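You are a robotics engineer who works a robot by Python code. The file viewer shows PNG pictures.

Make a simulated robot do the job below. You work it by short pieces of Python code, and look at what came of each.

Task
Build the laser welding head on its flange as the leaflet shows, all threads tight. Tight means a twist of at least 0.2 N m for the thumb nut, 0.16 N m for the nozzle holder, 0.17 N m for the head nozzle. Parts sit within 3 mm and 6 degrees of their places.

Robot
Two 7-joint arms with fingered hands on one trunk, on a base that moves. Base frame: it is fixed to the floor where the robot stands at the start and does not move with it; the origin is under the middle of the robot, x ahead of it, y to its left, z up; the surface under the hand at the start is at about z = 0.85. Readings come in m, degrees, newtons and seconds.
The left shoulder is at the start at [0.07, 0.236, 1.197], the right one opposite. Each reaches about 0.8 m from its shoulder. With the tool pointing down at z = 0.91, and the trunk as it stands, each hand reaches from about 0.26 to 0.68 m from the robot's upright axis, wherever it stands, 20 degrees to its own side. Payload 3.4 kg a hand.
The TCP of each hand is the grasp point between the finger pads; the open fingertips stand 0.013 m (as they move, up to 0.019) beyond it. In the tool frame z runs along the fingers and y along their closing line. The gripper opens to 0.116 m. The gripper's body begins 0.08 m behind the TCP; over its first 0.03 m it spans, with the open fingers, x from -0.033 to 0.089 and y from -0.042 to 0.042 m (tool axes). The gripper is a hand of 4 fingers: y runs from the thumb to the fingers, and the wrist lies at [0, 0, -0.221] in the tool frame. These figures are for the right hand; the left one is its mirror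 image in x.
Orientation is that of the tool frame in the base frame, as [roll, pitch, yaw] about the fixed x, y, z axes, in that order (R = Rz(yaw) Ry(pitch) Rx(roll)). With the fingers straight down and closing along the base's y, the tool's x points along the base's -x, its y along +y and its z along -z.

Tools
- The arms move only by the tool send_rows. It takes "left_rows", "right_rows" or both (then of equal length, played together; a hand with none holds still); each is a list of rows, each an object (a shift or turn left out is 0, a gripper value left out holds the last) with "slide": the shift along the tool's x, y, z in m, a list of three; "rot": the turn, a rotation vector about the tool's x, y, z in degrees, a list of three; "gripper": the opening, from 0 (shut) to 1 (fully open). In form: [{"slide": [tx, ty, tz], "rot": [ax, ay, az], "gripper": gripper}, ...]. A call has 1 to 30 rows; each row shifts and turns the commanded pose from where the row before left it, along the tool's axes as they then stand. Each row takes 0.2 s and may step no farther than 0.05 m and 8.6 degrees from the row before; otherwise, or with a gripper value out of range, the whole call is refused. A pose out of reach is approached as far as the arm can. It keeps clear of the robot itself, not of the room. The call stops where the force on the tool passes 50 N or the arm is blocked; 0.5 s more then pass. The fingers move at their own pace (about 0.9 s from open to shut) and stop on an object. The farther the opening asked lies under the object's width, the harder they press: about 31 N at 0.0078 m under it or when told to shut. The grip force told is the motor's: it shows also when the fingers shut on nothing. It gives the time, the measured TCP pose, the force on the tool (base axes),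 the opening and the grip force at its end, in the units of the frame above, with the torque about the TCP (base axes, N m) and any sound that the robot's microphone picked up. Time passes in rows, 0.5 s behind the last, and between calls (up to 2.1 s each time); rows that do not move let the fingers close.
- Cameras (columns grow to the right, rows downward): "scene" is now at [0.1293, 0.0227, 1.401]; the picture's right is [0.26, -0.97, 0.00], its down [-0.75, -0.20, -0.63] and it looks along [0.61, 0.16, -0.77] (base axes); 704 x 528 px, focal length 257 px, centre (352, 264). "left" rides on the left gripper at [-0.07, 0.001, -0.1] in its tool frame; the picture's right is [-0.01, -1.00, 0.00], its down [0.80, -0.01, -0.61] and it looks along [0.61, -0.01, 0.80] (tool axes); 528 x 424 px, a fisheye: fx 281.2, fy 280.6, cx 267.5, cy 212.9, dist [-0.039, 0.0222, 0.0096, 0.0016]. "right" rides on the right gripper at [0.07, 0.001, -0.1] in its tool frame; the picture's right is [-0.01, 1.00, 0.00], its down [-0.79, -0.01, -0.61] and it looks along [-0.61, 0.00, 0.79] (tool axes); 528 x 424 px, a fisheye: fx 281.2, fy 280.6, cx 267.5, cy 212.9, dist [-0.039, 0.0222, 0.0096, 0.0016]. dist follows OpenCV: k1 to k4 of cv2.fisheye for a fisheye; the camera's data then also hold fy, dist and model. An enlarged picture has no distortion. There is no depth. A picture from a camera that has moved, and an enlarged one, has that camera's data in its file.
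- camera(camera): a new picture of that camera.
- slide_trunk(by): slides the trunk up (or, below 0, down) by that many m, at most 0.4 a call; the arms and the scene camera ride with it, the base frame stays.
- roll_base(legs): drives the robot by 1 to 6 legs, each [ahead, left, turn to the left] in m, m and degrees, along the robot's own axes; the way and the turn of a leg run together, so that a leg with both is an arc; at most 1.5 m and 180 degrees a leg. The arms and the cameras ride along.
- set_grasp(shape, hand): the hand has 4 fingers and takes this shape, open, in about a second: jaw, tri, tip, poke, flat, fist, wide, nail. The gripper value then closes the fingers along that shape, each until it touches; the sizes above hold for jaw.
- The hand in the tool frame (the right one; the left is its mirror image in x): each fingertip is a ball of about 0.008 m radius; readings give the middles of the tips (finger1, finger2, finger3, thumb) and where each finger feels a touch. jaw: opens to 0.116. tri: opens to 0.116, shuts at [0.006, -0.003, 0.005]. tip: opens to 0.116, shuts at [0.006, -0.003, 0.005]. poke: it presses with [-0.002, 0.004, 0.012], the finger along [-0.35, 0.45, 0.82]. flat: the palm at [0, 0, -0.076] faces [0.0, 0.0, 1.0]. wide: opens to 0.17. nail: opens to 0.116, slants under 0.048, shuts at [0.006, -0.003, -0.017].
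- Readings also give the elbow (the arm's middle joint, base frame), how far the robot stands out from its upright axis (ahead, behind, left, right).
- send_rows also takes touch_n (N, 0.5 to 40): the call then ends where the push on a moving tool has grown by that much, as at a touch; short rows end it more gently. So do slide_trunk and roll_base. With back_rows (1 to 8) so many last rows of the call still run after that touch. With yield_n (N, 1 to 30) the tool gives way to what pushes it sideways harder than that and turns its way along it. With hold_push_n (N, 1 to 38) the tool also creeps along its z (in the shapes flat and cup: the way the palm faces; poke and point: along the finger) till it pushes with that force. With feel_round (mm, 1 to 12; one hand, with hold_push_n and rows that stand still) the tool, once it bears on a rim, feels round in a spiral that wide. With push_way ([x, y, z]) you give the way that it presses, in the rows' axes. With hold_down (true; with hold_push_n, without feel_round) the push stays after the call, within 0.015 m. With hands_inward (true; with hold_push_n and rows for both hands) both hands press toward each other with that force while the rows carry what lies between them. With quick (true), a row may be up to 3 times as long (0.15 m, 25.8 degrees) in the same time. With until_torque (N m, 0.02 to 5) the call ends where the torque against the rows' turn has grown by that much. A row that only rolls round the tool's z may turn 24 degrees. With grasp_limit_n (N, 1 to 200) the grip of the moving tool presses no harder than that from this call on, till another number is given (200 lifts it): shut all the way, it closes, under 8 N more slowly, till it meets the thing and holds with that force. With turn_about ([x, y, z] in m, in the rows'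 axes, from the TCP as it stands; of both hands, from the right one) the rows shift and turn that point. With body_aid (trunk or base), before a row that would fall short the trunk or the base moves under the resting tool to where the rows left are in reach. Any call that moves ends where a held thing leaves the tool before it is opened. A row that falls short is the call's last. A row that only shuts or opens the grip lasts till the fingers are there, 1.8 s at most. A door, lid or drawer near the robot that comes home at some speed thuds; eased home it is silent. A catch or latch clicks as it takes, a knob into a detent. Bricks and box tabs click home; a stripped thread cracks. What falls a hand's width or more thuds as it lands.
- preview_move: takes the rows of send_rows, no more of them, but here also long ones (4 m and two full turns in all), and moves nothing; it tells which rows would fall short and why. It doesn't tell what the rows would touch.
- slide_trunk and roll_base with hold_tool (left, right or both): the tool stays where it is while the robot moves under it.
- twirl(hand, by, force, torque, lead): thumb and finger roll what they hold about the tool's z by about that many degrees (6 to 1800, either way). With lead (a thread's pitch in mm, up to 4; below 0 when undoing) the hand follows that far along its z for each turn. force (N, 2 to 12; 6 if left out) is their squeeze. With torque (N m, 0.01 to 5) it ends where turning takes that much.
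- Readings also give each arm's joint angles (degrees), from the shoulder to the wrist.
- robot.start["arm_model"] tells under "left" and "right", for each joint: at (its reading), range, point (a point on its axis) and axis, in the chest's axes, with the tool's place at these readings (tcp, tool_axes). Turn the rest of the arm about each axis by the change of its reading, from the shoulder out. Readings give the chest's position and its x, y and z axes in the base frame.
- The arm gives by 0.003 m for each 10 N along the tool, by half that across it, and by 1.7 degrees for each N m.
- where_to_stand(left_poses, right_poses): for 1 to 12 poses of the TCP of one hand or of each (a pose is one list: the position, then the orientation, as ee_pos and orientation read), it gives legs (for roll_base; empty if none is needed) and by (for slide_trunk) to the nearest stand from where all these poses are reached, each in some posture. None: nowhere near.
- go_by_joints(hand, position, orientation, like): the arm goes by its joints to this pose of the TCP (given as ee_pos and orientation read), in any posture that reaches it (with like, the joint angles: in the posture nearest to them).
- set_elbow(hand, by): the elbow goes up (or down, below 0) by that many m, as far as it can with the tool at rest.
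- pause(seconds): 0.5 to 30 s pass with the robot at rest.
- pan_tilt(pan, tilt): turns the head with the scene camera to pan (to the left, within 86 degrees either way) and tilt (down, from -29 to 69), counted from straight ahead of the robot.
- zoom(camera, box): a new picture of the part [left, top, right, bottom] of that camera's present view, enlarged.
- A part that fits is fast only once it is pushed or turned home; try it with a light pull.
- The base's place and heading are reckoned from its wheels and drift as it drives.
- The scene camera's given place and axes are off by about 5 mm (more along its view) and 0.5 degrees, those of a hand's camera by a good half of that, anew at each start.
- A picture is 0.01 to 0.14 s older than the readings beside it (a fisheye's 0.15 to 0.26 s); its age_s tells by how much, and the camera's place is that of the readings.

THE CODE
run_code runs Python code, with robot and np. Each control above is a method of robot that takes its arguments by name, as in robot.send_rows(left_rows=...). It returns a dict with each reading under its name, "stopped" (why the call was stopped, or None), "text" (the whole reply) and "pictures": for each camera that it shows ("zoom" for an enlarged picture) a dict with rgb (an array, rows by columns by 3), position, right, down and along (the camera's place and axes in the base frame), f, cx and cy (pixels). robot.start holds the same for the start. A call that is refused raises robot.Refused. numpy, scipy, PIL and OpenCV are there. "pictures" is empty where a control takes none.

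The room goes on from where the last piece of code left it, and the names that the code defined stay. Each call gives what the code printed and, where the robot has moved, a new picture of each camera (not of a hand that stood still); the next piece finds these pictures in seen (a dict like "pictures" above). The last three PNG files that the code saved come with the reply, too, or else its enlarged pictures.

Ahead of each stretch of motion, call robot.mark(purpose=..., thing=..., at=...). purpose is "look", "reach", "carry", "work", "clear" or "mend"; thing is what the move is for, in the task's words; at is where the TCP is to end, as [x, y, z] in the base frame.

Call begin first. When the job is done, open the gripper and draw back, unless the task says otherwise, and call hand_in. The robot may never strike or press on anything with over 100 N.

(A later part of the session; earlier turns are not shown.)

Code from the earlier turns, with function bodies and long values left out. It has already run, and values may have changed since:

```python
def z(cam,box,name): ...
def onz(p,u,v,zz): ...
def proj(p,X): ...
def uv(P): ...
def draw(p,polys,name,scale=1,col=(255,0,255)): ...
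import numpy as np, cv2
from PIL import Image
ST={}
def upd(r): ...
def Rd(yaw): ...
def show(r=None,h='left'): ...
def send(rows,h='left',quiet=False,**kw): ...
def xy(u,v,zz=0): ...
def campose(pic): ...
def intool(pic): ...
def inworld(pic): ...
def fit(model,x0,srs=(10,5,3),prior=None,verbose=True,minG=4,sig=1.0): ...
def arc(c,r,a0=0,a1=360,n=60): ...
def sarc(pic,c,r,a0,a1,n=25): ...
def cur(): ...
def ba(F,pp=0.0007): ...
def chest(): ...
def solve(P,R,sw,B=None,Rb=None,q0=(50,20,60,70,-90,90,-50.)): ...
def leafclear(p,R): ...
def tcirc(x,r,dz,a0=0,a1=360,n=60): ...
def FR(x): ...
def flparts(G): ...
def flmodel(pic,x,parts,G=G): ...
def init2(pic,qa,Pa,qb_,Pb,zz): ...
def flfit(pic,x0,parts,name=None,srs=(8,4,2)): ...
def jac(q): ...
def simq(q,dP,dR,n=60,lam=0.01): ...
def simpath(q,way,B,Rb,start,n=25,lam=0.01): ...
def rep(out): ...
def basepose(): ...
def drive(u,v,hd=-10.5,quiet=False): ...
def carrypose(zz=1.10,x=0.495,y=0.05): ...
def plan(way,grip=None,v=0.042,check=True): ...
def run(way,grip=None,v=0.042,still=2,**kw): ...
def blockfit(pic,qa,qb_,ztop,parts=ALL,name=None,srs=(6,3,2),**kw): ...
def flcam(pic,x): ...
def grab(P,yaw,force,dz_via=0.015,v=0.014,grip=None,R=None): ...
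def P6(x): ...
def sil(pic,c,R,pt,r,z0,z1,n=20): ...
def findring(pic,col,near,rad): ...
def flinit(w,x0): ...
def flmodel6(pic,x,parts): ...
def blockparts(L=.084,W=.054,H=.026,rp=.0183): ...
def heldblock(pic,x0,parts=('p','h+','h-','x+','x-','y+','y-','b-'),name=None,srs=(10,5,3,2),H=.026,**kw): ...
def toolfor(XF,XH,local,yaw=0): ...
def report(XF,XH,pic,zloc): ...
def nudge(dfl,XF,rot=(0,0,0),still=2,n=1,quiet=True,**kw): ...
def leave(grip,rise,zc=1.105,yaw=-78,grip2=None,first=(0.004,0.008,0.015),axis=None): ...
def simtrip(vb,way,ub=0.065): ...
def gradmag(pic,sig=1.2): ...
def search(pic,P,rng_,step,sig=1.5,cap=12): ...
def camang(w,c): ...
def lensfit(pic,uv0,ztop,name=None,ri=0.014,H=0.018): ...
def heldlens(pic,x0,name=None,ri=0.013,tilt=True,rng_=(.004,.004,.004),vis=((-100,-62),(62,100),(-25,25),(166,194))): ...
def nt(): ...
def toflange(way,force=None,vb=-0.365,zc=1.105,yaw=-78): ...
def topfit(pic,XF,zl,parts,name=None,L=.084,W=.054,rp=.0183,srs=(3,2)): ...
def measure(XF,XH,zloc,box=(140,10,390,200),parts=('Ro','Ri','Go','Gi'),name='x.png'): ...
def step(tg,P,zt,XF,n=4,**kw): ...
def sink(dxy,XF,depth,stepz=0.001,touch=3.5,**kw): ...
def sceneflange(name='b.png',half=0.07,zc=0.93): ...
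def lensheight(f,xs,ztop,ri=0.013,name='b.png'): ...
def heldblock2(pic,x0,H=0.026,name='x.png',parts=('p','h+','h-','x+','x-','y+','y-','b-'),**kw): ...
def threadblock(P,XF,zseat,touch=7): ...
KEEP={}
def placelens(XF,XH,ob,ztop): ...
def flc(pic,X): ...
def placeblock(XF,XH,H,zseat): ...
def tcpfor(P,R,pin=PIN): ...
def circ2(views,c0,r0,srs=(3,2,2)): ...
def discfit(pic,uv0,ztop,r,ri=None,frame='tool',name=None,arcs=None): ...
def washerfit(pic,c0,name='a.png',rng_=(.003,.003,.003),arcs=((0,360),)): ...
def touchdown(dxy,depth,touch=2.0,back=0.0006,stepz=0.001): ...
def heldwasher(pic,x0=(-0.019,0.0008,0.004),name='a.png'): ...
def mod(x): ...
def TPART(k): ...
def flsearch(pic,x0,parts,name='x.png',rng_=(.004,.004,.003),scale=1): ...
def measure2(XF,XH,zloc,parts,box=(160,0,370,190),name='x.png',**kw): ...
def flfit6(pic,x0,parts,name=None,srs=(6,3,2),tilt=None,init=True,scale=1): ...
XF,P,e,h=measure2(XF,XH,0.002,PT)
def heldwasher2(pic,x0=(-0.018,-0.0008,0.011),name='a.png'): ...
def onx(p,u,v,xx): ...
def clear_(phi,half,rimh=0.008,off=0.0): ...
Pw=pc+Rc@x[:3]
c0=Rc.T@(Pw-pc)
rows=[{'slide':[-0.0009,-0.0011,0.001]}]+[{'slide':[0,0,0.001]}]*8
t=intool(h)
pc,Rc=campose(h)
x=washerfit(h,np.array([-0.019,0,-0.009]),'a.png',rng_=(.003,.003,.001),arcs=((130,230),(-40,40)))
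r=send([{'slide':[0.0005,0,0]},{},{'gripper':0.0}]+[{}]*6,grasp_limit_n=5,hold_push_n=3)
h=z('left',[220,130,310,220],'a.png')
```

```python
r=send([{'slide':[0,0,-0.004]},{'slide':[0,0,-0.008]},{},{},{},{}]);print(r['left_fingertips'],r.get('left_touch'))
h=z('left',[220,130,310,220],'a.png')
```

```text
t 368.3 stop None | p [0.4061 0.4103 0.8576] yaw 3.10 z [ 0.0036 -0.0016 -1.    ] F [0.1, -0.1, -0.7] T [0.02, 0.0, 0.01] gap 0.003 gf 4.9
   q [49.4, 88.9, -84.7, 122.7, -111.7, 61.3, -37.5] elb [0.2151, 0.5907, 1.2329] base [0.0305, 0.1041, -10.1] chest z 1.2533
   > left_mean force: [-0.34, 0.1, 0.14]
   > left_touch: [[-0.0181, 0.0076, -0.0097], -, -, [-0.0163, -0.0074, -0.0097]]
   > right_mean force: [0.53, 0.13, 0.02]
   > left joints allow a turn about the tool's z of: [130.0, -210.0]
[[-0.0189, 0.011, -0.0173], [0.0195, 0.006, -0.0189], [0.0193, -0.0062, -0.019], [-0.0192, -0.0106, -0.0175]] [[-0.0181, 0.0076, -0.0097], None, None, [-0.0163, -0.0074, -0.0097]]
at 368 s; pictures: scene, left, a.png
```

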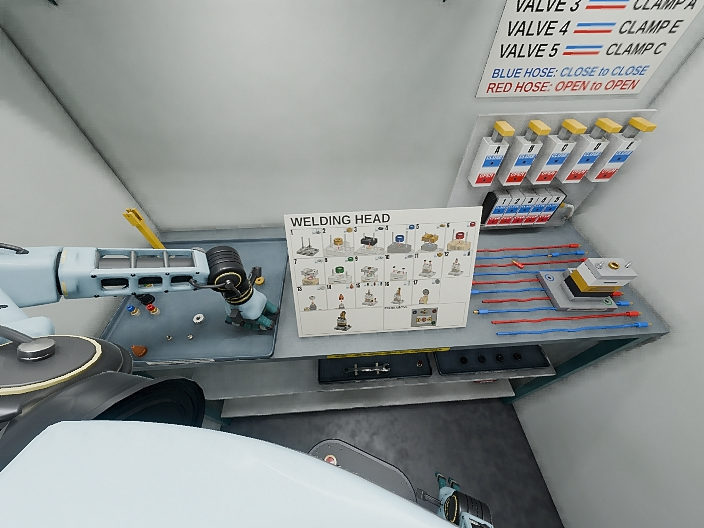

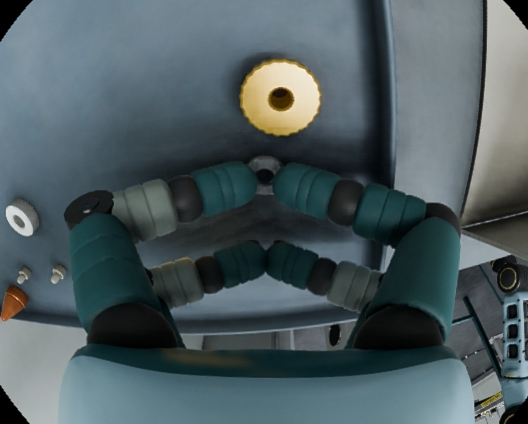

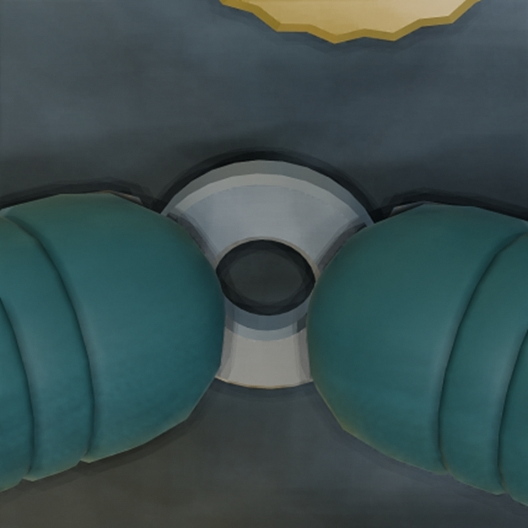

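```python
def heldwasher3(pic,x0=(-0.0178,0.001,-0.0112),name='a.png'):
    t=intool(pic)
    def cv_(x):
        c=np.array(x[:3]);return [arc(c+[0,0,.0003],.008,135,225,30),arc(c+[0,0,.0019],.008,135,225,30),arc(c+[0,0,.0003],.008,-30,30,20),arc(c+[0,0,.0003],.0036,120,240,20)]
    d=search(t,np.concatenate(cv_(x0)),(.002,.002,0),(.0001,.0001,1))
    x=fit(lambda x:[(t,P) for P in cv_(x)],np.array(x0)+d,srs=(4,3,2),minG=1,prior=[1,1,.0005])
    draw(t,cv_(x),name,1);return np.array([*x,0,0,0])
XHn=heldwasher3(h);print(XHn);KEEP['w2held']=h
robot.mark(purpose='carry',thing='second washer',at=(P6(XF)[0]+P6(XF)[1]@np.array([-0.033,0.018,0.10])).tolist())
p,R=cur()
r=run([(p+[0,0,.06],R),(xy(0.49,0.27,1.08),Rd(5)),(carrypose(1.11,0.48,0.05),Rd(10))],v=0.03,still=0)
if r and not r['stopped']:
    r=drive(0.06,-0.365);show(r)
print(ST['left_fingertips'],ST['left_touch'])
```

```text
fit [-0.0184  0.0017 -0.0115] n 99 of 100 inl 0.64 med 0.70 px
[-0.0184  0.0017 -0.0115  0.      0.      0.    ]
  q end [ 91.  21. -78.  87. -89. 103.  -4.] q2max 99 q1min 50 q4max 136 q5min -111 q6max 106 q7 -40..-3 elbow vmax 0.533 err 0.0000 leaf 0.029
   21 every row is in reach
t 371.0 stop stopped in row 12 (left hand): the held thing left the tool; the commanded pose is now the measured one | p [0.4171 0.3566 1.0795] yaw 5.40 z [ 0.0003 -0.0035 -1.    ] F [0.0, 0.5, 0.1] T [-0.05, -0.05, -0.01] gap 0.0 gf 4.8
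   q [67.6, 87.5, -57.1, 133.5, -83.4, 98.3, -28.4] elb [0.2271, 0.5878, 1.252] base [0.0306, 0.1041, -10.1] chest z 1.2533
   > left joints allow a turn about the tool's z of: [140.0, -200.0]
   > heard: thud
   > stopped in row 12 (left hand): the held thing left the tool; the commanded pose is now the measured one
   cam-pose [0.4171 0.3558 1.0787] yaw 5.38 z [ 0.0019 -0.0007 -1.    ]
[[-0.0188, 0.0057, -0.0197], [0.0191, 0.0063, -0.0181], [0.0182, -0.0058, -0.0183], [-0.0192, -0.006, -0.0184]] [[-0.0181, 0.0076, -0.0097], None, None, [-0.0163, -0.0074, -0.0097]]
at 371 s; pictures: scene, left, a.png
```

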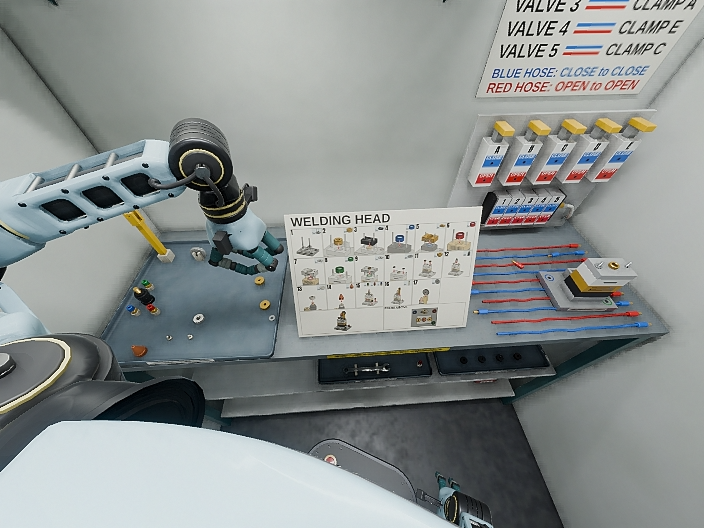

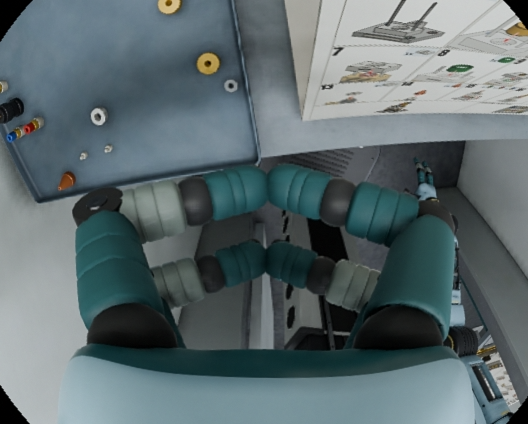

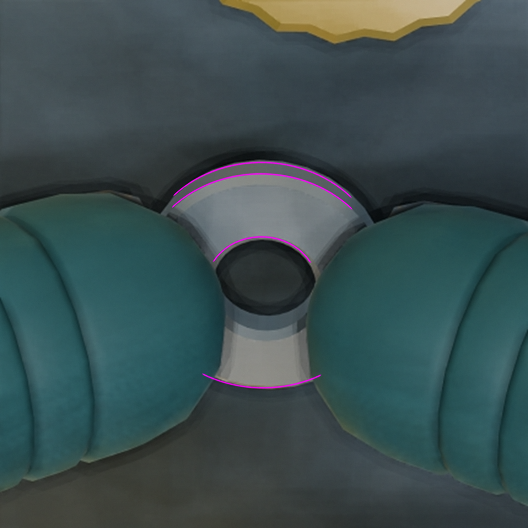

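```python
r=upd(robot.pause(seconds=0.5))
pl=robot.camera(camera='left')['pictures']['left']
h=z('left',[185,40,285,140],'a.png');w=inworld(h)
h2=z('scene',[250,295,290,330],'b.png')
Image.fromarray(pl['rgb']).save('c.png')
print(r['left_ee_pos'],campose(h)[0])
```

```text
[0.4173, 0.3577, 1.079] [0.4181 0.3573 1.0782]
at 372 s; pictures: scene, a.png, b.png, c.png
```

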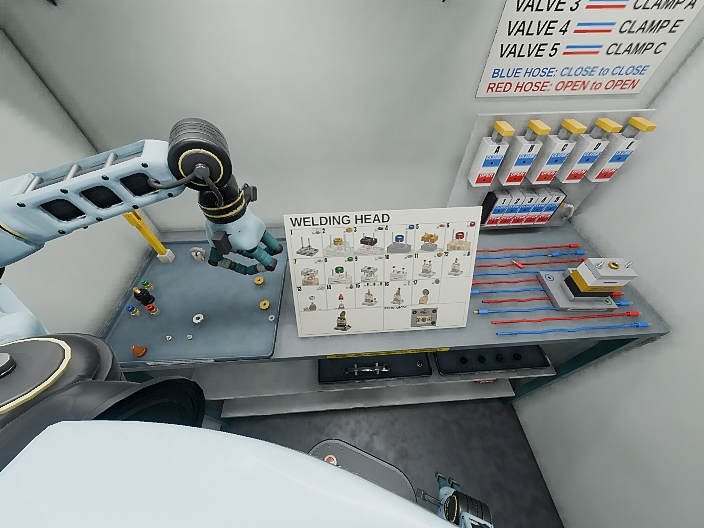

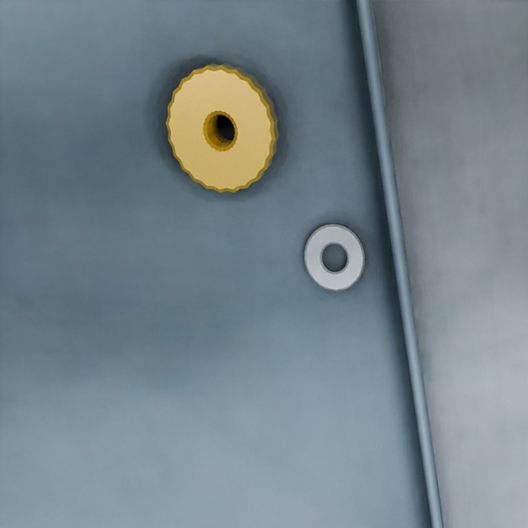

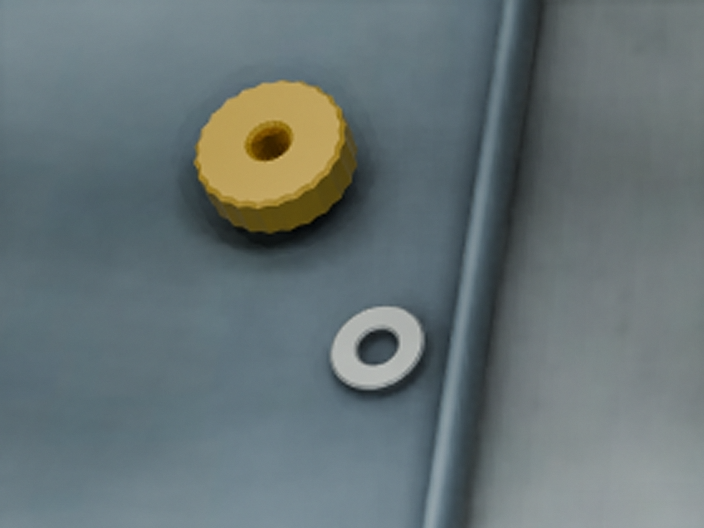

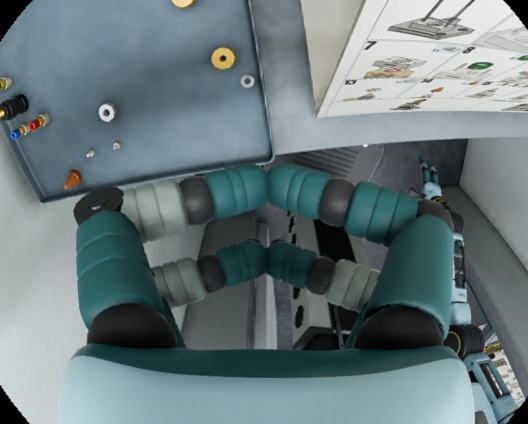

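```python
Uw=uv(onz(w,334,257,.856));Un=uv(onz(w,220,131,.871));print(Uw,Un)
print('rim top',uv(onz(w,399,257,.868)),uv(onz(w,380,130,.868)),uv(onz(w,428,450,.868)),'inner',uv(onz(w,392,257,.866)),'outer',uv(onz(w,406,257,.866)))
w0=inworld(pl)
print('pegs',uv(onz(w0,117,146,.866)),uv(onz(w0,90,153,.866)),'cer',uv(onz(w0,107,112,.863)),'front rim',uv(onz(w0,200,172,.868)))
# right hand, jaw open: finger slope
pr=robot.camera(camera='right')['pictures']['right']
print(list(KEEP.keys()))
print(robot.start['text'][:1500])
```

```text
[0.5115 0.2589 0.856 ] [0.545  0.2786 0.871 ]
rim top [0.5109 0.2412 0.868 ] [0.5389 0.241  0.868 ] [0.4609 0.2415 0.868 ] inner [0.5108 0.2431 0.866 ] outer [0.5103 0.2395 0.866 ]
pegs [0.4716 0.4459 0.866 ] [0.4734 0.496  0.866 ] cer [0.5206 0.4434 0.863 ] front rim [0.4097 0.3405 0.868 ]
['wheel1', 'post1', 'top1', 'white1', 'wheel2', 'top2', 'post2', 'hold1', 'small1', 'wheel3', 'nut_top', 'w2held']
time: 0.0
left_ee_pos: [0.3614, 0.4406, 1.1172]
left_orientation: [-179.8, -0.1, 180.0]
left_force: [0.2, 0.0, 0.2]
left_wrist_torque: [0.02, 0.0, 0.0]
left_finger_gap: 0.1158
left_gripper_force: 0.1
left_shape: jaw
left_fingertips: [[-0.0194, 0.0665, 0.0059], [0.0188, 0.0665, 0.005], [0.019, -0.0667, 0.0047], [-0.0193, -0.066, 0.0049]]
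left_joint angles: [-15.6, 89.2, 42.5, 109.5, -81.3, 115.5, -69.0]
left_elbow: [0.0959, 0.5093, 1.2044]
right_ee_pos: [0.4076, 0.0543, 1.1361]
right_orientation: [-179.9, -0.1, 179.9]
right_force: [-0.2, 0.5, -0.5]
right_wrist_torque: [-0.02, 0.0, 0.01]
right_finger_gap: 0.1158
right_gripper_force: 0.0
right_shape: jaw
right_fingertips: [[0.0192, 0.0667, 0.0042], [-0.0187, 0.0666, 0.0044], [-0.0187, -0.0661, 0.0051], [0.0182, -0.0659, 0.0052]]
right_joint angles: [94.1, 1.6, -65.1, 83.2, 91.2, -115.2, -7.2]
right_elbow: [0.3457, -0.2217, 1.231]
trunk travel left (down, up): [-0.704, 0.236]
robot x, y, heading: [0.0002, -0.0011, -0.0]
stands out: [0.457, 0.263, 0.571, 0.298]
chest position: [0.0021, 0.0037, 1.1975]
chest axes: [[1.0, 0.0, -0.0023], [0.0, 1.0, -0.0018], [0.0023, 0.0018, 1.0]]
head pan, tilt: [14.8, 50.6]
at 372 s; pictures: none, as the robot has not moved
```

```python
TH=np.array([-0.0185,-0.0615,0.0137]);R=Rd(3);Pw=xy(0.5115,0.2589,0.856);T=tcpfor(Pw,R,TH)
robot.mark(purpose='mend',thing='second washer',at=T.tolist())
way=[(T+[0,0,.085],R),(T+[0,0,.022],R)]
r=run(way,grip=1.0);print(r['left_fingertips'])
h=z('left',[330,70,470,210],'a.png');t=intool(h);pc,Rc=campose(h);print(Rc.T@(Pw-pc))
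```

```text
q end [  49.   97.  -80.  125. -104.   63.  -45.] q2max 103 q1min 49 q4max 134 q5min -104 q6max 97 q7 -48..-30 elbow vmax 0.537 err 0.0000 leaf 0.055
   8 every row is in reach
t 373.8 stop None | p [0.4047 0.4435 0.8897] yaw 3.10 z [ 0.0015  0.0053 -1.    ] F [-0.1, 0.2, 0.2] T [0.02, -0.02, 0.01] gap 0.1157 gf 0.1
   q [46.4, 96.8, -77.6, 124.5, -105.0, 62.2, -44.7] elb [0.1892, 0.5991, 1.263] base [0.0305, 0.1041, -10.1] chest z 1.2522
   > left_mean force: [0.9, -0.41, -1.08]
   > right_mean force: [0.29, -0.19, 0.38]
   > left joints allow a turn about the tool's z of: [120.0, -210.0]
   cam-pose [0.4056 0.4429 0.8902] yaw 3.15 z [ 0.0012  0.0034 -1.    ]
[[-0.0194, 0.0659, 0.0048], [0.0194, 0.0658, 0.0053], [0.0187, -0.0658, 0.0046], [-0.0189, -0.066, 0.0049]]
[-0.0181 -0.0616  0.034 ]
at 374 s; pictures: scene, left, a.png
```

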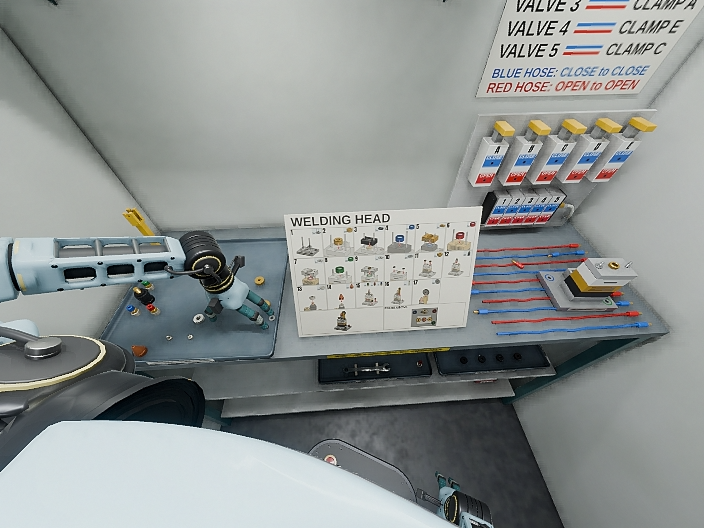

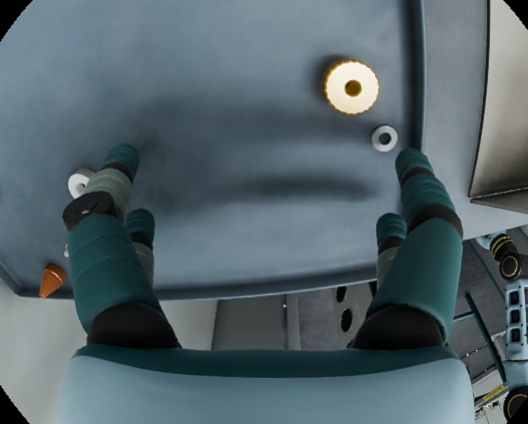

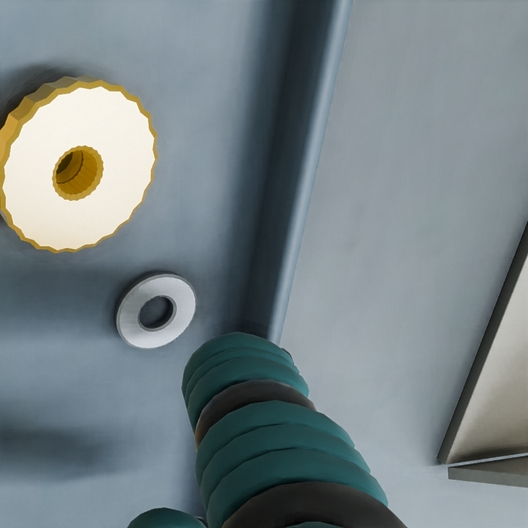

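```python
x=washerfit(h,onz(t,156,310,0.0345),'a.png',rng_=(.002,.002,.001));print(x,uv(pc+Rc@x[:3]))
cw=onz(t,*proj(t,x[None,:3])[0],pc[2]-0.856);print(cw)
print('thumb ball seen at',onz(t,236,385,0.005))
d=np.array([cw[0]+0.0189,cw[1]+0.0652]);print(d)
r=send([{'slide':[d[0]*.7,d[1]*.7,0.006]},{'slide':[d[0]*.3,d[1]*.3,0.007]},{'slide':[0,0,0.003]},{},{}],quiet=True)
h=z('left',[330,90,470,230],'b.png');t=intool(h);pc,Rc=campose(h);print(pc,Rc.T@(Pw-pc))
```

```text
fit [-0.0173 -0.0648  0.038 ] n 100 of 100 inl 0.87 med 0.26 px
[-0.0173 -0.0648  0.038 ] [0.5101 0.256  0.852 ]
[-0.0188 -0.063   0.0342]
thumb ball seen at [-0.0172 -0.0669  0.005 ]
[0.0001 0.0022]
[0.4061 0.4446 0.8746] [-0.0174 -0.0632  0.0184]
at 375 s; pictures: scene, left, a.png, b.png
```

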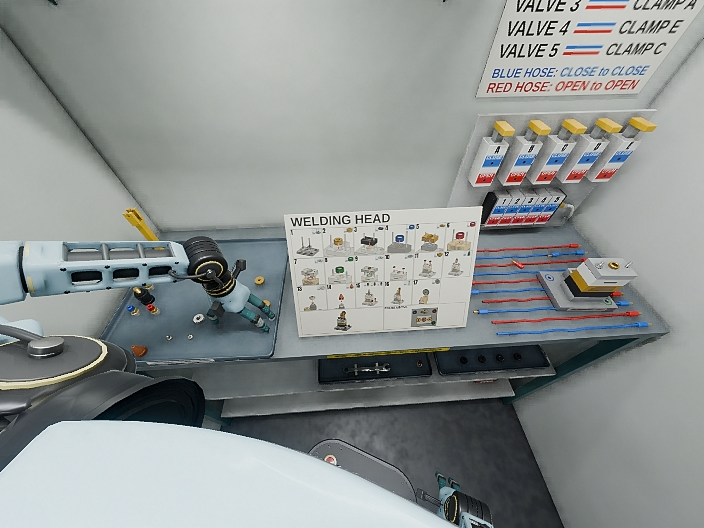

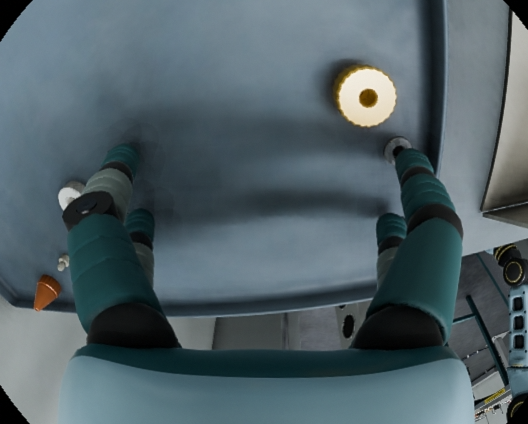

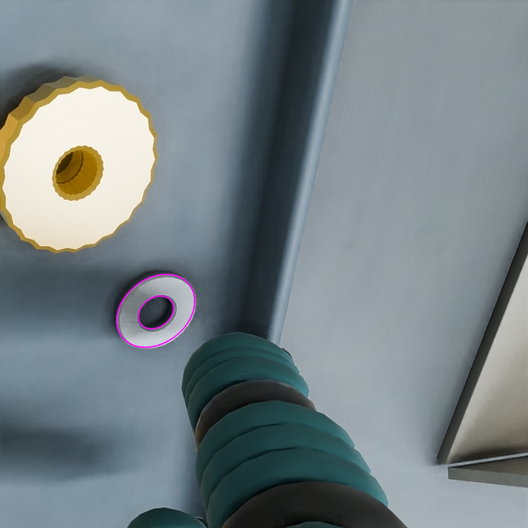

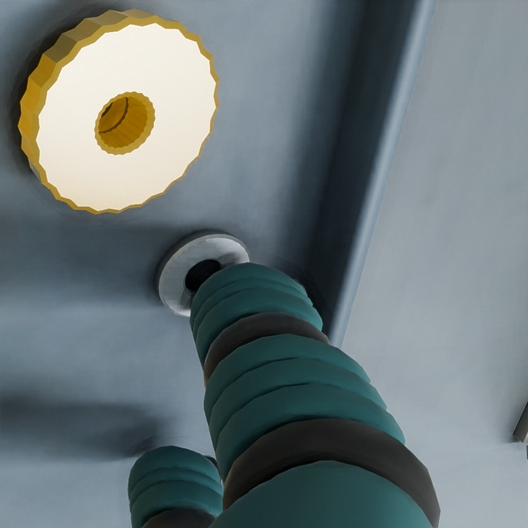

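```python
cw=onz(t,205,277,pc[2]-0.856);print(cw)
d=np.array([cw[0]+0.0185,cw[1]+0.066]);print(d);d=np.clip(d*0.7,-0.0015,0.0015)
r=send([{'slide':[d[0],d[1],0.001]}]+[{'slide':[0,0,0.001]}]*8,touch_n=1.5);print(r['left_fingertips'],r.get('left_touch'))
```

```text
[-0.0184 -0.0652  0.0186]
[0.0001 0.0008]
t 377.5 stop stopped in row 9 (left hand): the force on the tool changed by as much as was asked; the commanded pose now lies on the row's line, as far along as the tool got | p [0.4052 0.4466 0.867 ] yaw 3.10 z [ 0.0034  0.0019 -1.    ] F [-0.3, -0.7, 0.0] T [-0.05, -0.01, 0.01] gap 0.1157 gf 0.1
   q [44.5, 94.7, -79.1, 121.8, -107.2, 59.1, -44.6] elb [0.1968, 0.5967, 1.2544] base [0.0305, 0.1041, -10.1] chest z 1.2522
   > left_touch: [-, -, -, [-0.0189, -0.0692, 0.0112]]
   > left joints allow a turn about the tool's z of: [120.0, -210.0]
   > stopped in row 9 (left hand): the force on the tool changed by as much as was asked; the commanded pose now lies on the row's line, as far along as the tool got
[[-0.0194, 0.0659, 0.0048], [0.0194, 0.0658, 0.0053], [0.0187, -0.0658, 0.0046], [-0.0189, -0.066, 0.0049]] [None, None, None, [-0.0189, -0.0692, 0.0112]]
at 378 s; pictures: scene, left
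```

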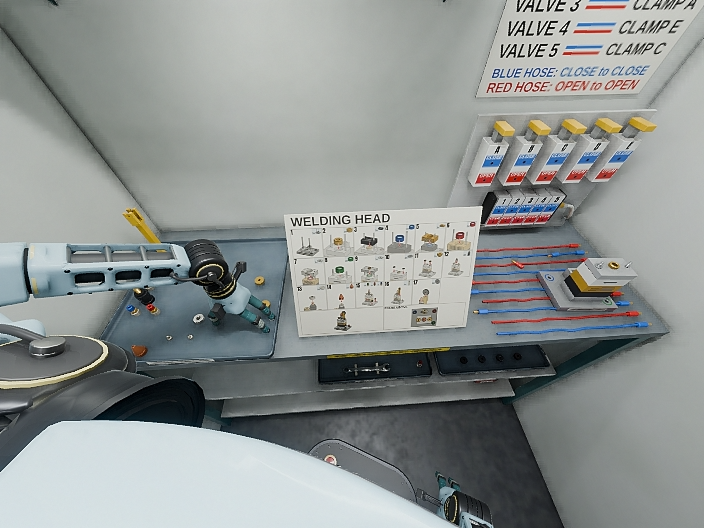

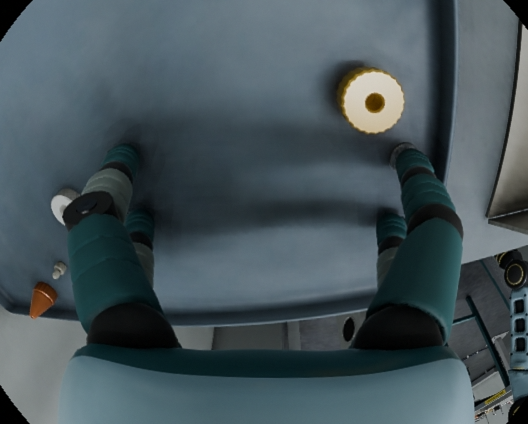

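```python
rows=[{},{'slide':[0.0006,0.002,0]}]+[{'slide':[0.0009,0.003,0]}]*8+[{},{}]
r=send(rows,hold_push_n=2.0);print(r['left_fingertips'],r.get('left_touch'))
h=z('left',[330,90,470,230],'a.png');t=intool(h);pc,Rc=campose(h);print(uv(pc))
```

```text
t 380.1 stop None | p [0.3955 0.4709 0.8684] yaw 3.10 z [ 0.0035  0.0002 -1.    ] F [0.0, -0.8, 3.5] T [-0.18, -0.07, -0.03] gap 0.1157 gf 0.1
   q [43.3, 98.8, -80.2, 121.1, -105.1, 55.4, -49.2] elb [0.1816, 0.5995, 1.2688] base [0.0305, 0.1041, -10.1] chest z 1.2527
   > left_mean force: [0.45, -0.97, 2.85]
   > left_touch: [-, -, -, [-0.0182, -0.066, 0.0097]]
   > right_mean force: [0.05, 0.13, -0.3]
   > left joints allow a turn about the tool's z of: [120.0, -220.0]
[[-0.0194, 0.0659, 0.0048], [0.0194, 0.0658, 0.0053], [0.0187, -0.0658, 0.0046], [-0.0184, -0.0659, 0.0055]] [None, None, None, [-0.0182, -0.066, 0.0097]]
[0.5051 0.3518 0.8673]
at 380 s; pictures: scene, left, a.png
```

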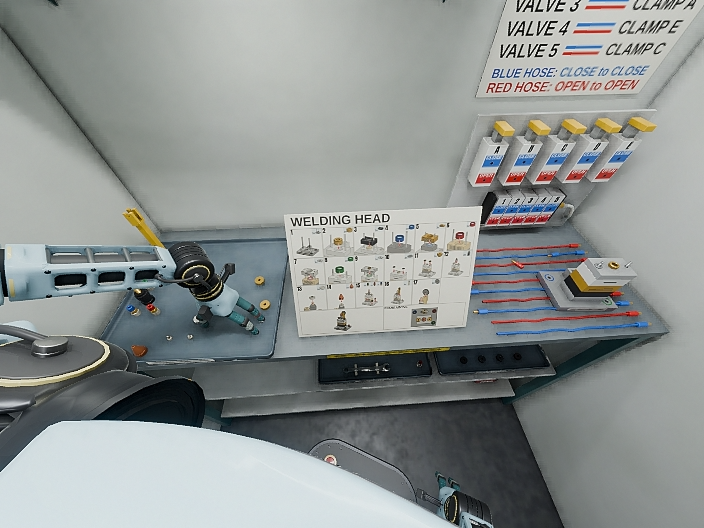

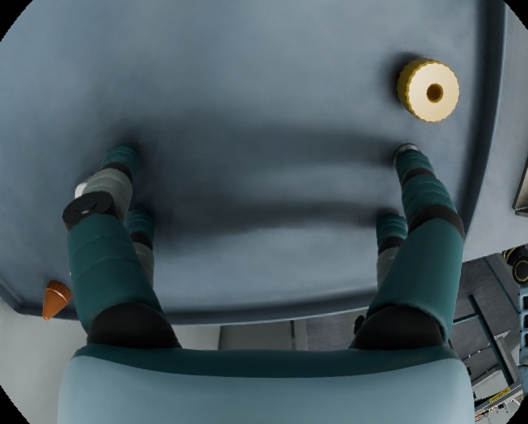

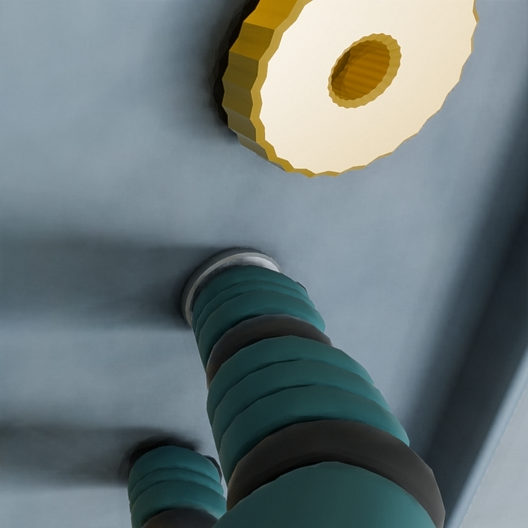

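```python
w0=inworld(seen['left'])
for px in [(150,322),(250,322),(150,316),(250,316),(150,310)]: print(px,uv(onz(w0,*px,.866)),uv(onz(w0,*px,.854)))
Pw=pc+Rc@np.array([-0.0188,-0.0658,0.0115]);print(uv(Pw))
rows=[{'slide':[0,0,-0.005]},{'slide':[0,-0.005,-0.005],'gripper':0.14},{'slide':[0,-0.015,0]},{'slide':[0,-0.018,0]},{'slide':[0,-0.016,0.002]},{'slide':[0,-0.009,0.008]},{'slide':[0,-0.003,0.009]},{'slide':[0,0,0.005]},{},{}]
r=send(rows);print(r['left_fingertips'],r.get('left_touch'))
h=z('left',[200,100,340,240],'a.png');t=intool(h);pc,Rc=campose(h)
c0=Rc.T@(Pw-pc);print(c0)
x=washerfit(h,c0,'a.png',rng_=(.004,.004,.001));print(x,pc)
```

```text
(150, 322) [0.4098 0.4659 0.866 ] [0.3906 0.4808 0.854 ]
(250, 322) [0.405  0.3851 0.866 ] [0.3853 0.3905 0.854 ]
(150, 316) [0.4186 0.4606 0.866 ] [0.4005 0.4749 0.854 ]
(250, 316) [0.4131 0.383  0.866 ] [0.3944 0.3882 0.854 ]
(150, 310) [0.4268 0.4558 0.866 ] [0.4097 0.4695 0.854 ]
[0.51   0.2835 0.8559]
t 382.4 stop None | p [0.3998 0.4055 0.8517] yaw 3.00 z [ 0.0018 -0.0017 -1.    ] F [0.0, 0.3, 0.0] T [-0.02, 0.04, -0.01] gap 0.0166 gf 0.1
   q [42.0, 88.6, -78.5, 123.9, -113.6, 60.9, -35.5] elb [0.2119, 0.5931, 1.2306] base [0.0305, 0.1041, -10.1] chest z 1.2527
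   > left_mean force: [-0.04, 0.14, -0.03]
   > right_mean force: [0.05, -0.06, -0.11]
   > left joints allow a turn about the tool's z of: [130.0, -200.0]
[[-0.0188, 0.0154, -0.018], [0.0197, 0.0166, -0.0185], [0.0197, -0.0166, -0.0182], [-0.0191, -0.0156, -0.017]] None
[-0.0198  0.0004 -0.0046]
fit [-0.0192  0.0035 -0.0045] n 100 of 100 inl 0.61 med 0.51 px
[-0.0192  0.0035 -0.0045] [0.3996 0.4044 0.8513]
at 382 s; pictures: scene, left, a.png
```

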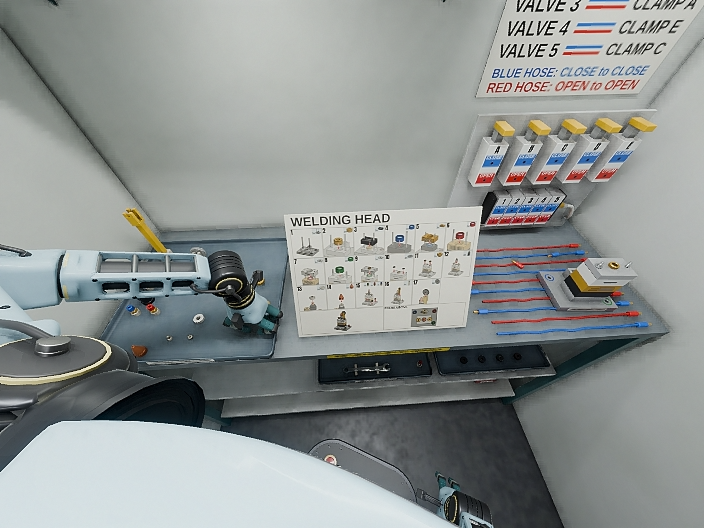

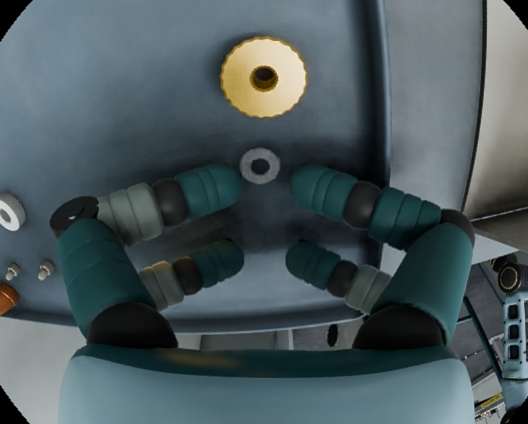

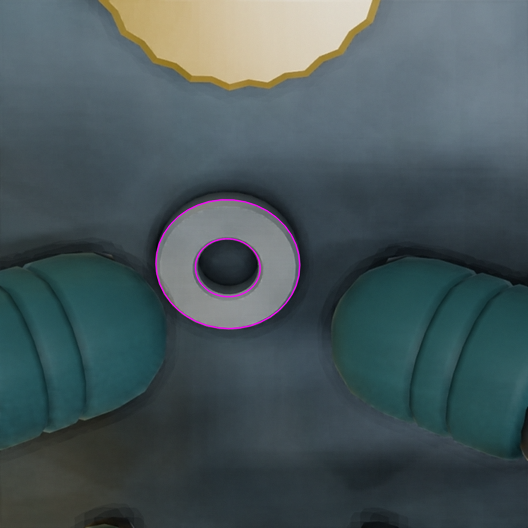

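```python
rows=[{'slide':[0.0002,0.0022,0.001]}]+[{'slide':[0,0,0.001]}]*8
r=send(rows+[{}],touch_n=2.0,back_rows=1,quiet=True);print(r['left_ee_pos'],r.get('left_touch'))
h=z('left',[200,100,340,240],'a.png');t=intool(h);pc,Rc=campose(h)
x=washerfit(h,np.array([-0.019,0.001,-0.010]),'a.png',rng_=(.003,.003,.001),arcs=((130,230),(-40,40)));print(x)
if abs(x[0]+0.019)<0.0018 and abs(x[1]-0.001)<0.003:
    r=send([{},{'gripper':0.0}]+[{}]*6,grasp_limit_n=3,hold_push_n=3);print(r['left_fingertips'],r.get('left_touch'))
    h=z('left',[220,130,310,220],'b.png')
```

```text
[0.4009, 0.4072, 0.8459] None
fit [-0.0187  0.0006 -0.011 ] n 140 of 140 inl 0.71 med 0.29 px
[-0.0187  0.0006 -0.011 ]
t 387.2 stop None | p [0.4008 0.4071 0.8457] yaw 3.00 z [ 0.0036 -0.0016 -1.    ] F [0.3, -0.2, 2.3] T [0.01, -0.05, 0.0] gap 0.0034 gf 2.8
   q [41.3, 88.2, -78.9, 122.8, -114.1, 59.8, -35.8] elb [0.2166, 0.5916, 1.228] base [0.0305, 0.1041, -10.1] chest z 1.2527
   > left_mean force: [-0.02, -0.22, 2.47]
   > left_touch: [[-0.0204, 0.0083, -0.01], -, -, [-0.0167, -0.0066, -0.0109]]
   > right_mean force: [0.15, 0.11, -0.13]
   > left joints allow a turn about the tool's z of: [130.0, -200.0]
[[-0.0194, 0.0122, -0.0181], [0.0189, 0.0068, -0.0183], [0.0187, -0.0066, -0.0181], [-0.0195, -0.0111, -0.0182]] [[-0.0204, 0.0083, -0.01], None, None, [-0.0167, -0.0066, -0.0109]]
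at 387 s; pictures: scene, left, a.png, b.png
```

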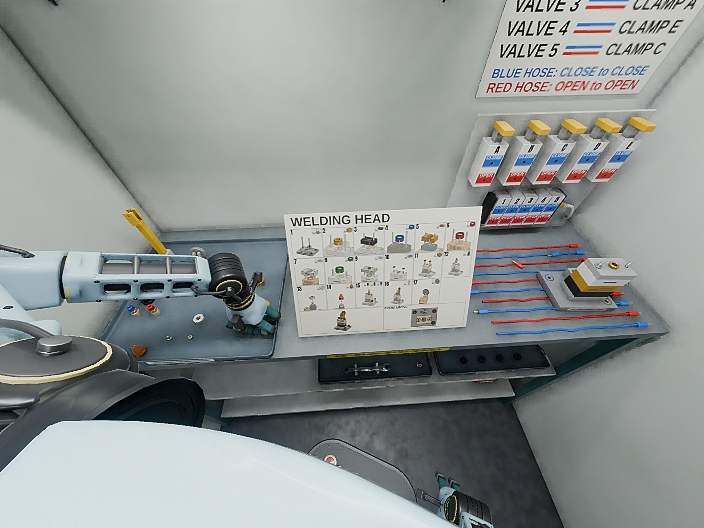

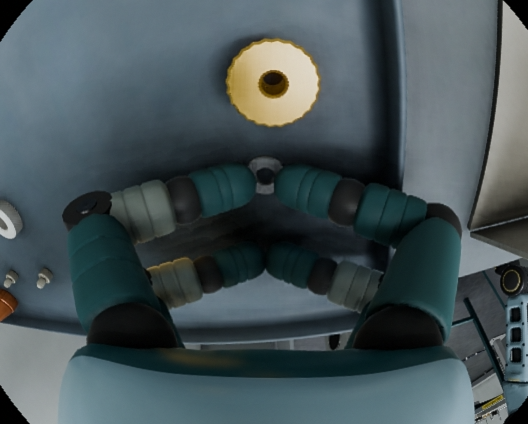

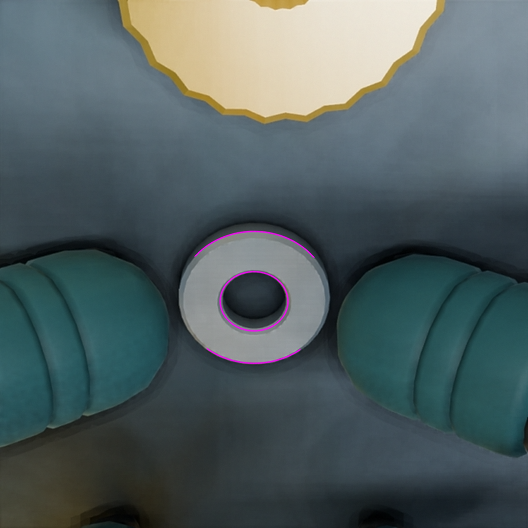

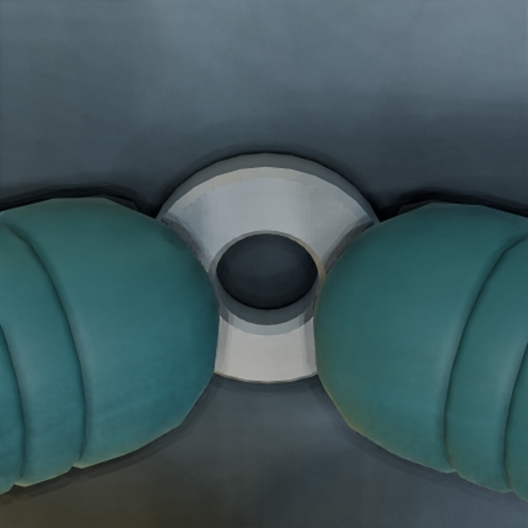

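```python
XHn=heldwasher3(h,name='a.png');print(XHn)
R=Rd(11);Pp=xy(0.4708,0.447,0.854+0.027);T=tcpfor(Pp,R,XHn[:3])
robot.mark(purpose='mend',thing='second washer',at=(T-[0,0,0.015]).tolist())
p,R0=cur()
r=run([(p+[0,0,.025],R0),(T,R)],v=0.012,still=3);print(r['left_fingertips'],r.get('left_touch'))
h=z('left',[220,110,310,200],'b.png')
```

```text
fit [-0.0189  0.0014 -0.0115] n 102 of 100 inl 0.90 med 0.52 px
[-0.0189  0.0014 -0.0115  0.      0.      0.    ]
  q end [ 38. 116. -88. 123. -98.  40. -58.] q2max 116 q1min 38 q4max 127 q5min -114 q6max 62 q7 -58..-36 elbow vmax 0.538 err 0.0000 leaf 0.028
   18 every row is in reach
t 391.5 stop None | p [0.3194 0.5464 0.8697] yaw 10.70 z [-0.0034 -0.0006 -1.    ] F [0.1, 0.2, 0.1] T [0.0, -0.01, -0.01] gap 0.0025 gf 3.5
   q [36.5, 115.7, -87.0, 123.4, -98.0, 39.9, -57.3] elb [0.1317, 0.5909, 1.3298] base [0.0305, 0.1041, -10.1] chest z 1.2535
   > left_mean force: [-0.29, 0.45, -0.41]
   > left_touch: [[-0.0175, 0.0072, -0.009], -, -, [-0.0182, -0.007, -0.0079]]
   > right_mean force: [0.11, 0.21, 0.13]
   > left joints allow a turn about the tool's z of: [110.0, -230.0]
   cam-pose [0.318  0.5477 0.8698] yaw 10.64 z [-0.0023 -0.0004 -1.    ]
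[[-0.0191, 0.0114, -0.0184], [0.0189, 0.0068, -0.0183], [0.0187, -0.0066, -0.0181], [-0.0194, -0.0097, -0.0162]] [[-0.0175, 0.0072, -0.009], None, None, [-0.0182, -0.007, -0.0079]]
at 392 s; pictures: scene, left, a.png, b.png
```

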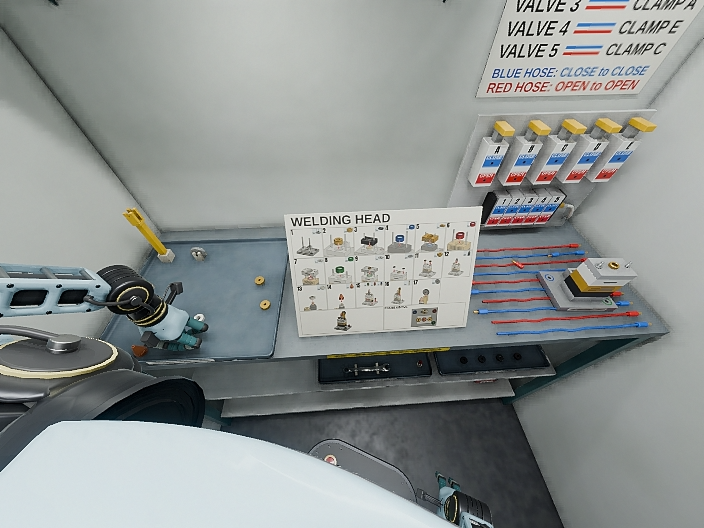

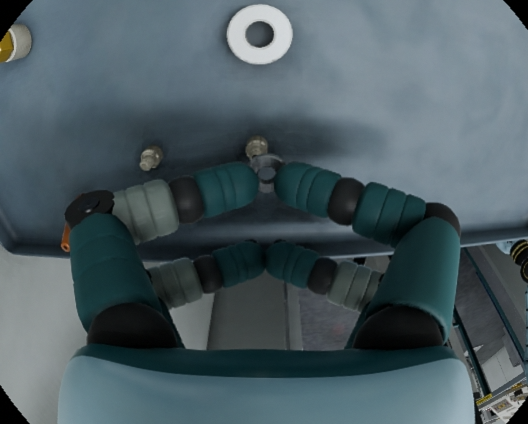

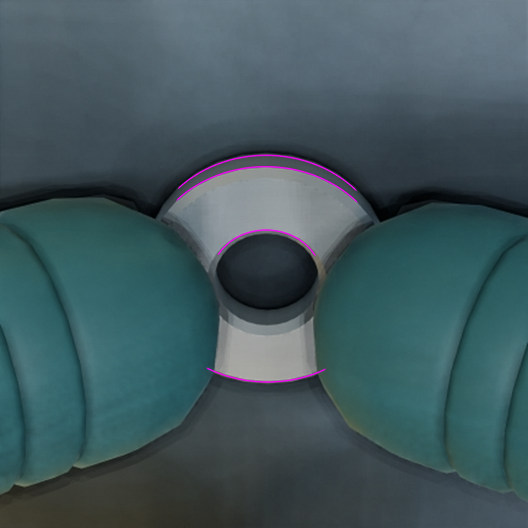

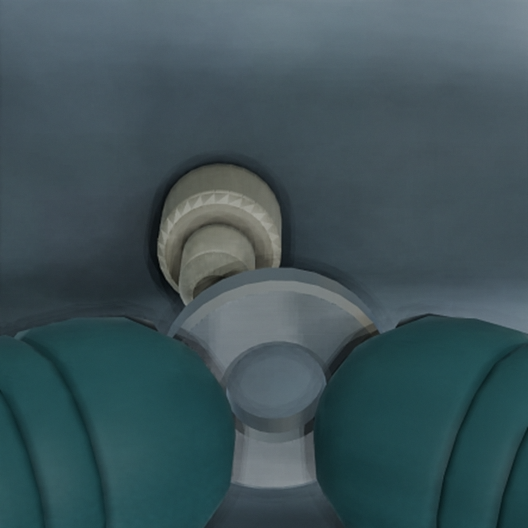

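```python
h=z('left',[235,125,295,195],'b.png');t=intool(h);pc,Rc=campose(h)
XHn=heldwasher3(h,x0=(-0.019,0.0005,-0.0105),name='a.png');print(XHn)
zf=pc[2]-0.854
def pegc(x): 
    c=np.array([x[0],x[1],zf]);return [arc(c,x[2],110,250,30),arc(c-[0,0,0.0072],x[2],110,250,30),arc(c-[0,0,0.008],x[3],120,240,20)]
c0=onz(t,*proj(t,np.array([[-0.019,0.004,zf]]))[0],zf)
best=None
x0=np.array([-0.019,0.005,0.0052,0.0029])
d=search(t,np.concatenate(pegc(x0)),(.004,.004,0),(.0002,.0002,1));x0[:2]+=d[:2]
xp=fit(lambda x:[(t,P) for P in pegc(x)],x0,srs=(5,3,2),minG=1);print(xp,uv(pc+Rc@[xp[0],xp[1],zf]))
draw(t,pegc(xp)+[arc([xp[0],xp[1],zf-0.016],xp[3])],'c.png',1)
h2=z('left',[125,135,175,185],'b.png')
```

```text
fit [-0.0189  0.0007 -0.0103] n 99 of 100 inl 0.72 med 0.46 px
[-0.0189  0.0007 -0.0103  0.      0.      0.    ]
fit [-0.0171  0.0056  0.005   0.0027] n 77 of 80 inl 0.82 med 0.56 px
[-0.0171  0.0056  0.005   0.0027] [0.4663 0.451  0.854 ]
at 392 s; pictures: a.png, c.png, b.png
```

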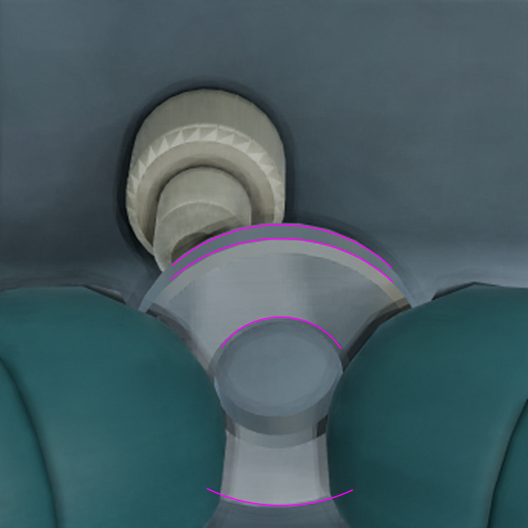

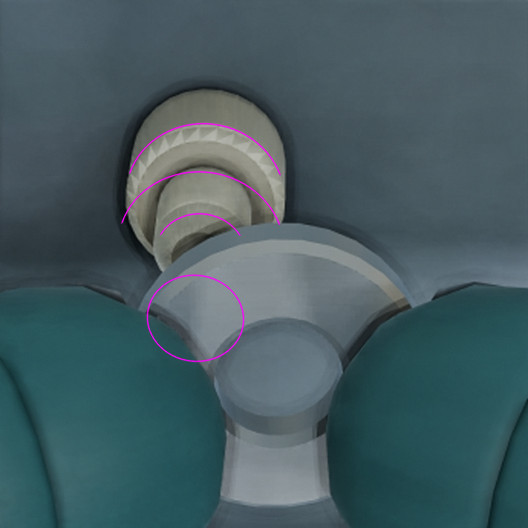

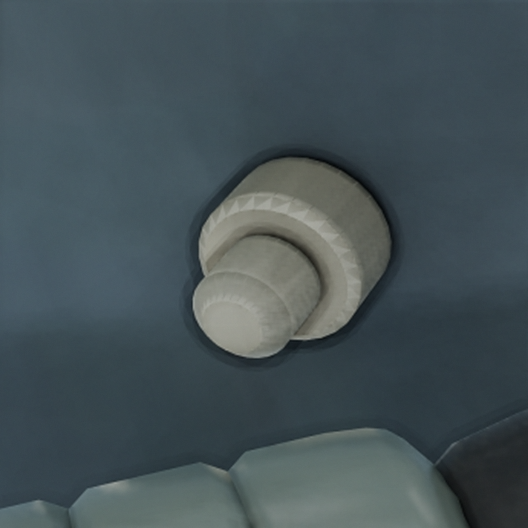

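```python
e=onz(t,208,89,zf);print(e)
def pegc(x): 
    c=np.array([x[0],x[1],zf]);return [arc(c,x[2],100,260,30),arc(c-[0,0,x[4]],x[2],110,250,30),arc(c-[0,0,x[5]],x[3],120,240,20)]
x0=np.array([e[0]+0.005,e[1],0.005,0.0029,0.006,0.008])
xp=fit(lambda x:[(t,P) for P in pegc(x)],x0,srs=(8,4,2),minG=1);print(xp,uv(pc+Rc@[xp[0],xp[1],zf]))
draw(t,pegc(xp)+[arc([xp[0],xp[1],zf-0.014],xp[3]),arc([xp[0],xp[1],zf-0.016],0.002)],'c.png',1)
t2=intool(h2);print('other peg: foot',onz(t2,318,228,zf),'top',[onz(t2,232,325,zf-k) for k in (0.014,0.016,0.018)])
```

```text
[-0.0244  0.0053  0.0158]
fit [-0.0196  0.0053  0.0048  0.0028  0.0053  0.0071] n 80 of 80 inl 0.95 med 0.15 px
[-0.0196  0.0054  0.0048  0.0028  0.0053  0.0071] [0.4688 0.4505 0.854 ]
other peg: foot [-0.0167  0.0552  0.0158] top [array([-0.0171,  0.0552,  0.0018]), array([-0.0181,  0.0541, -0.0002]), array([-0.0192,  0.0531, -0.0022])]
at 392 s; pictures: c.png
```

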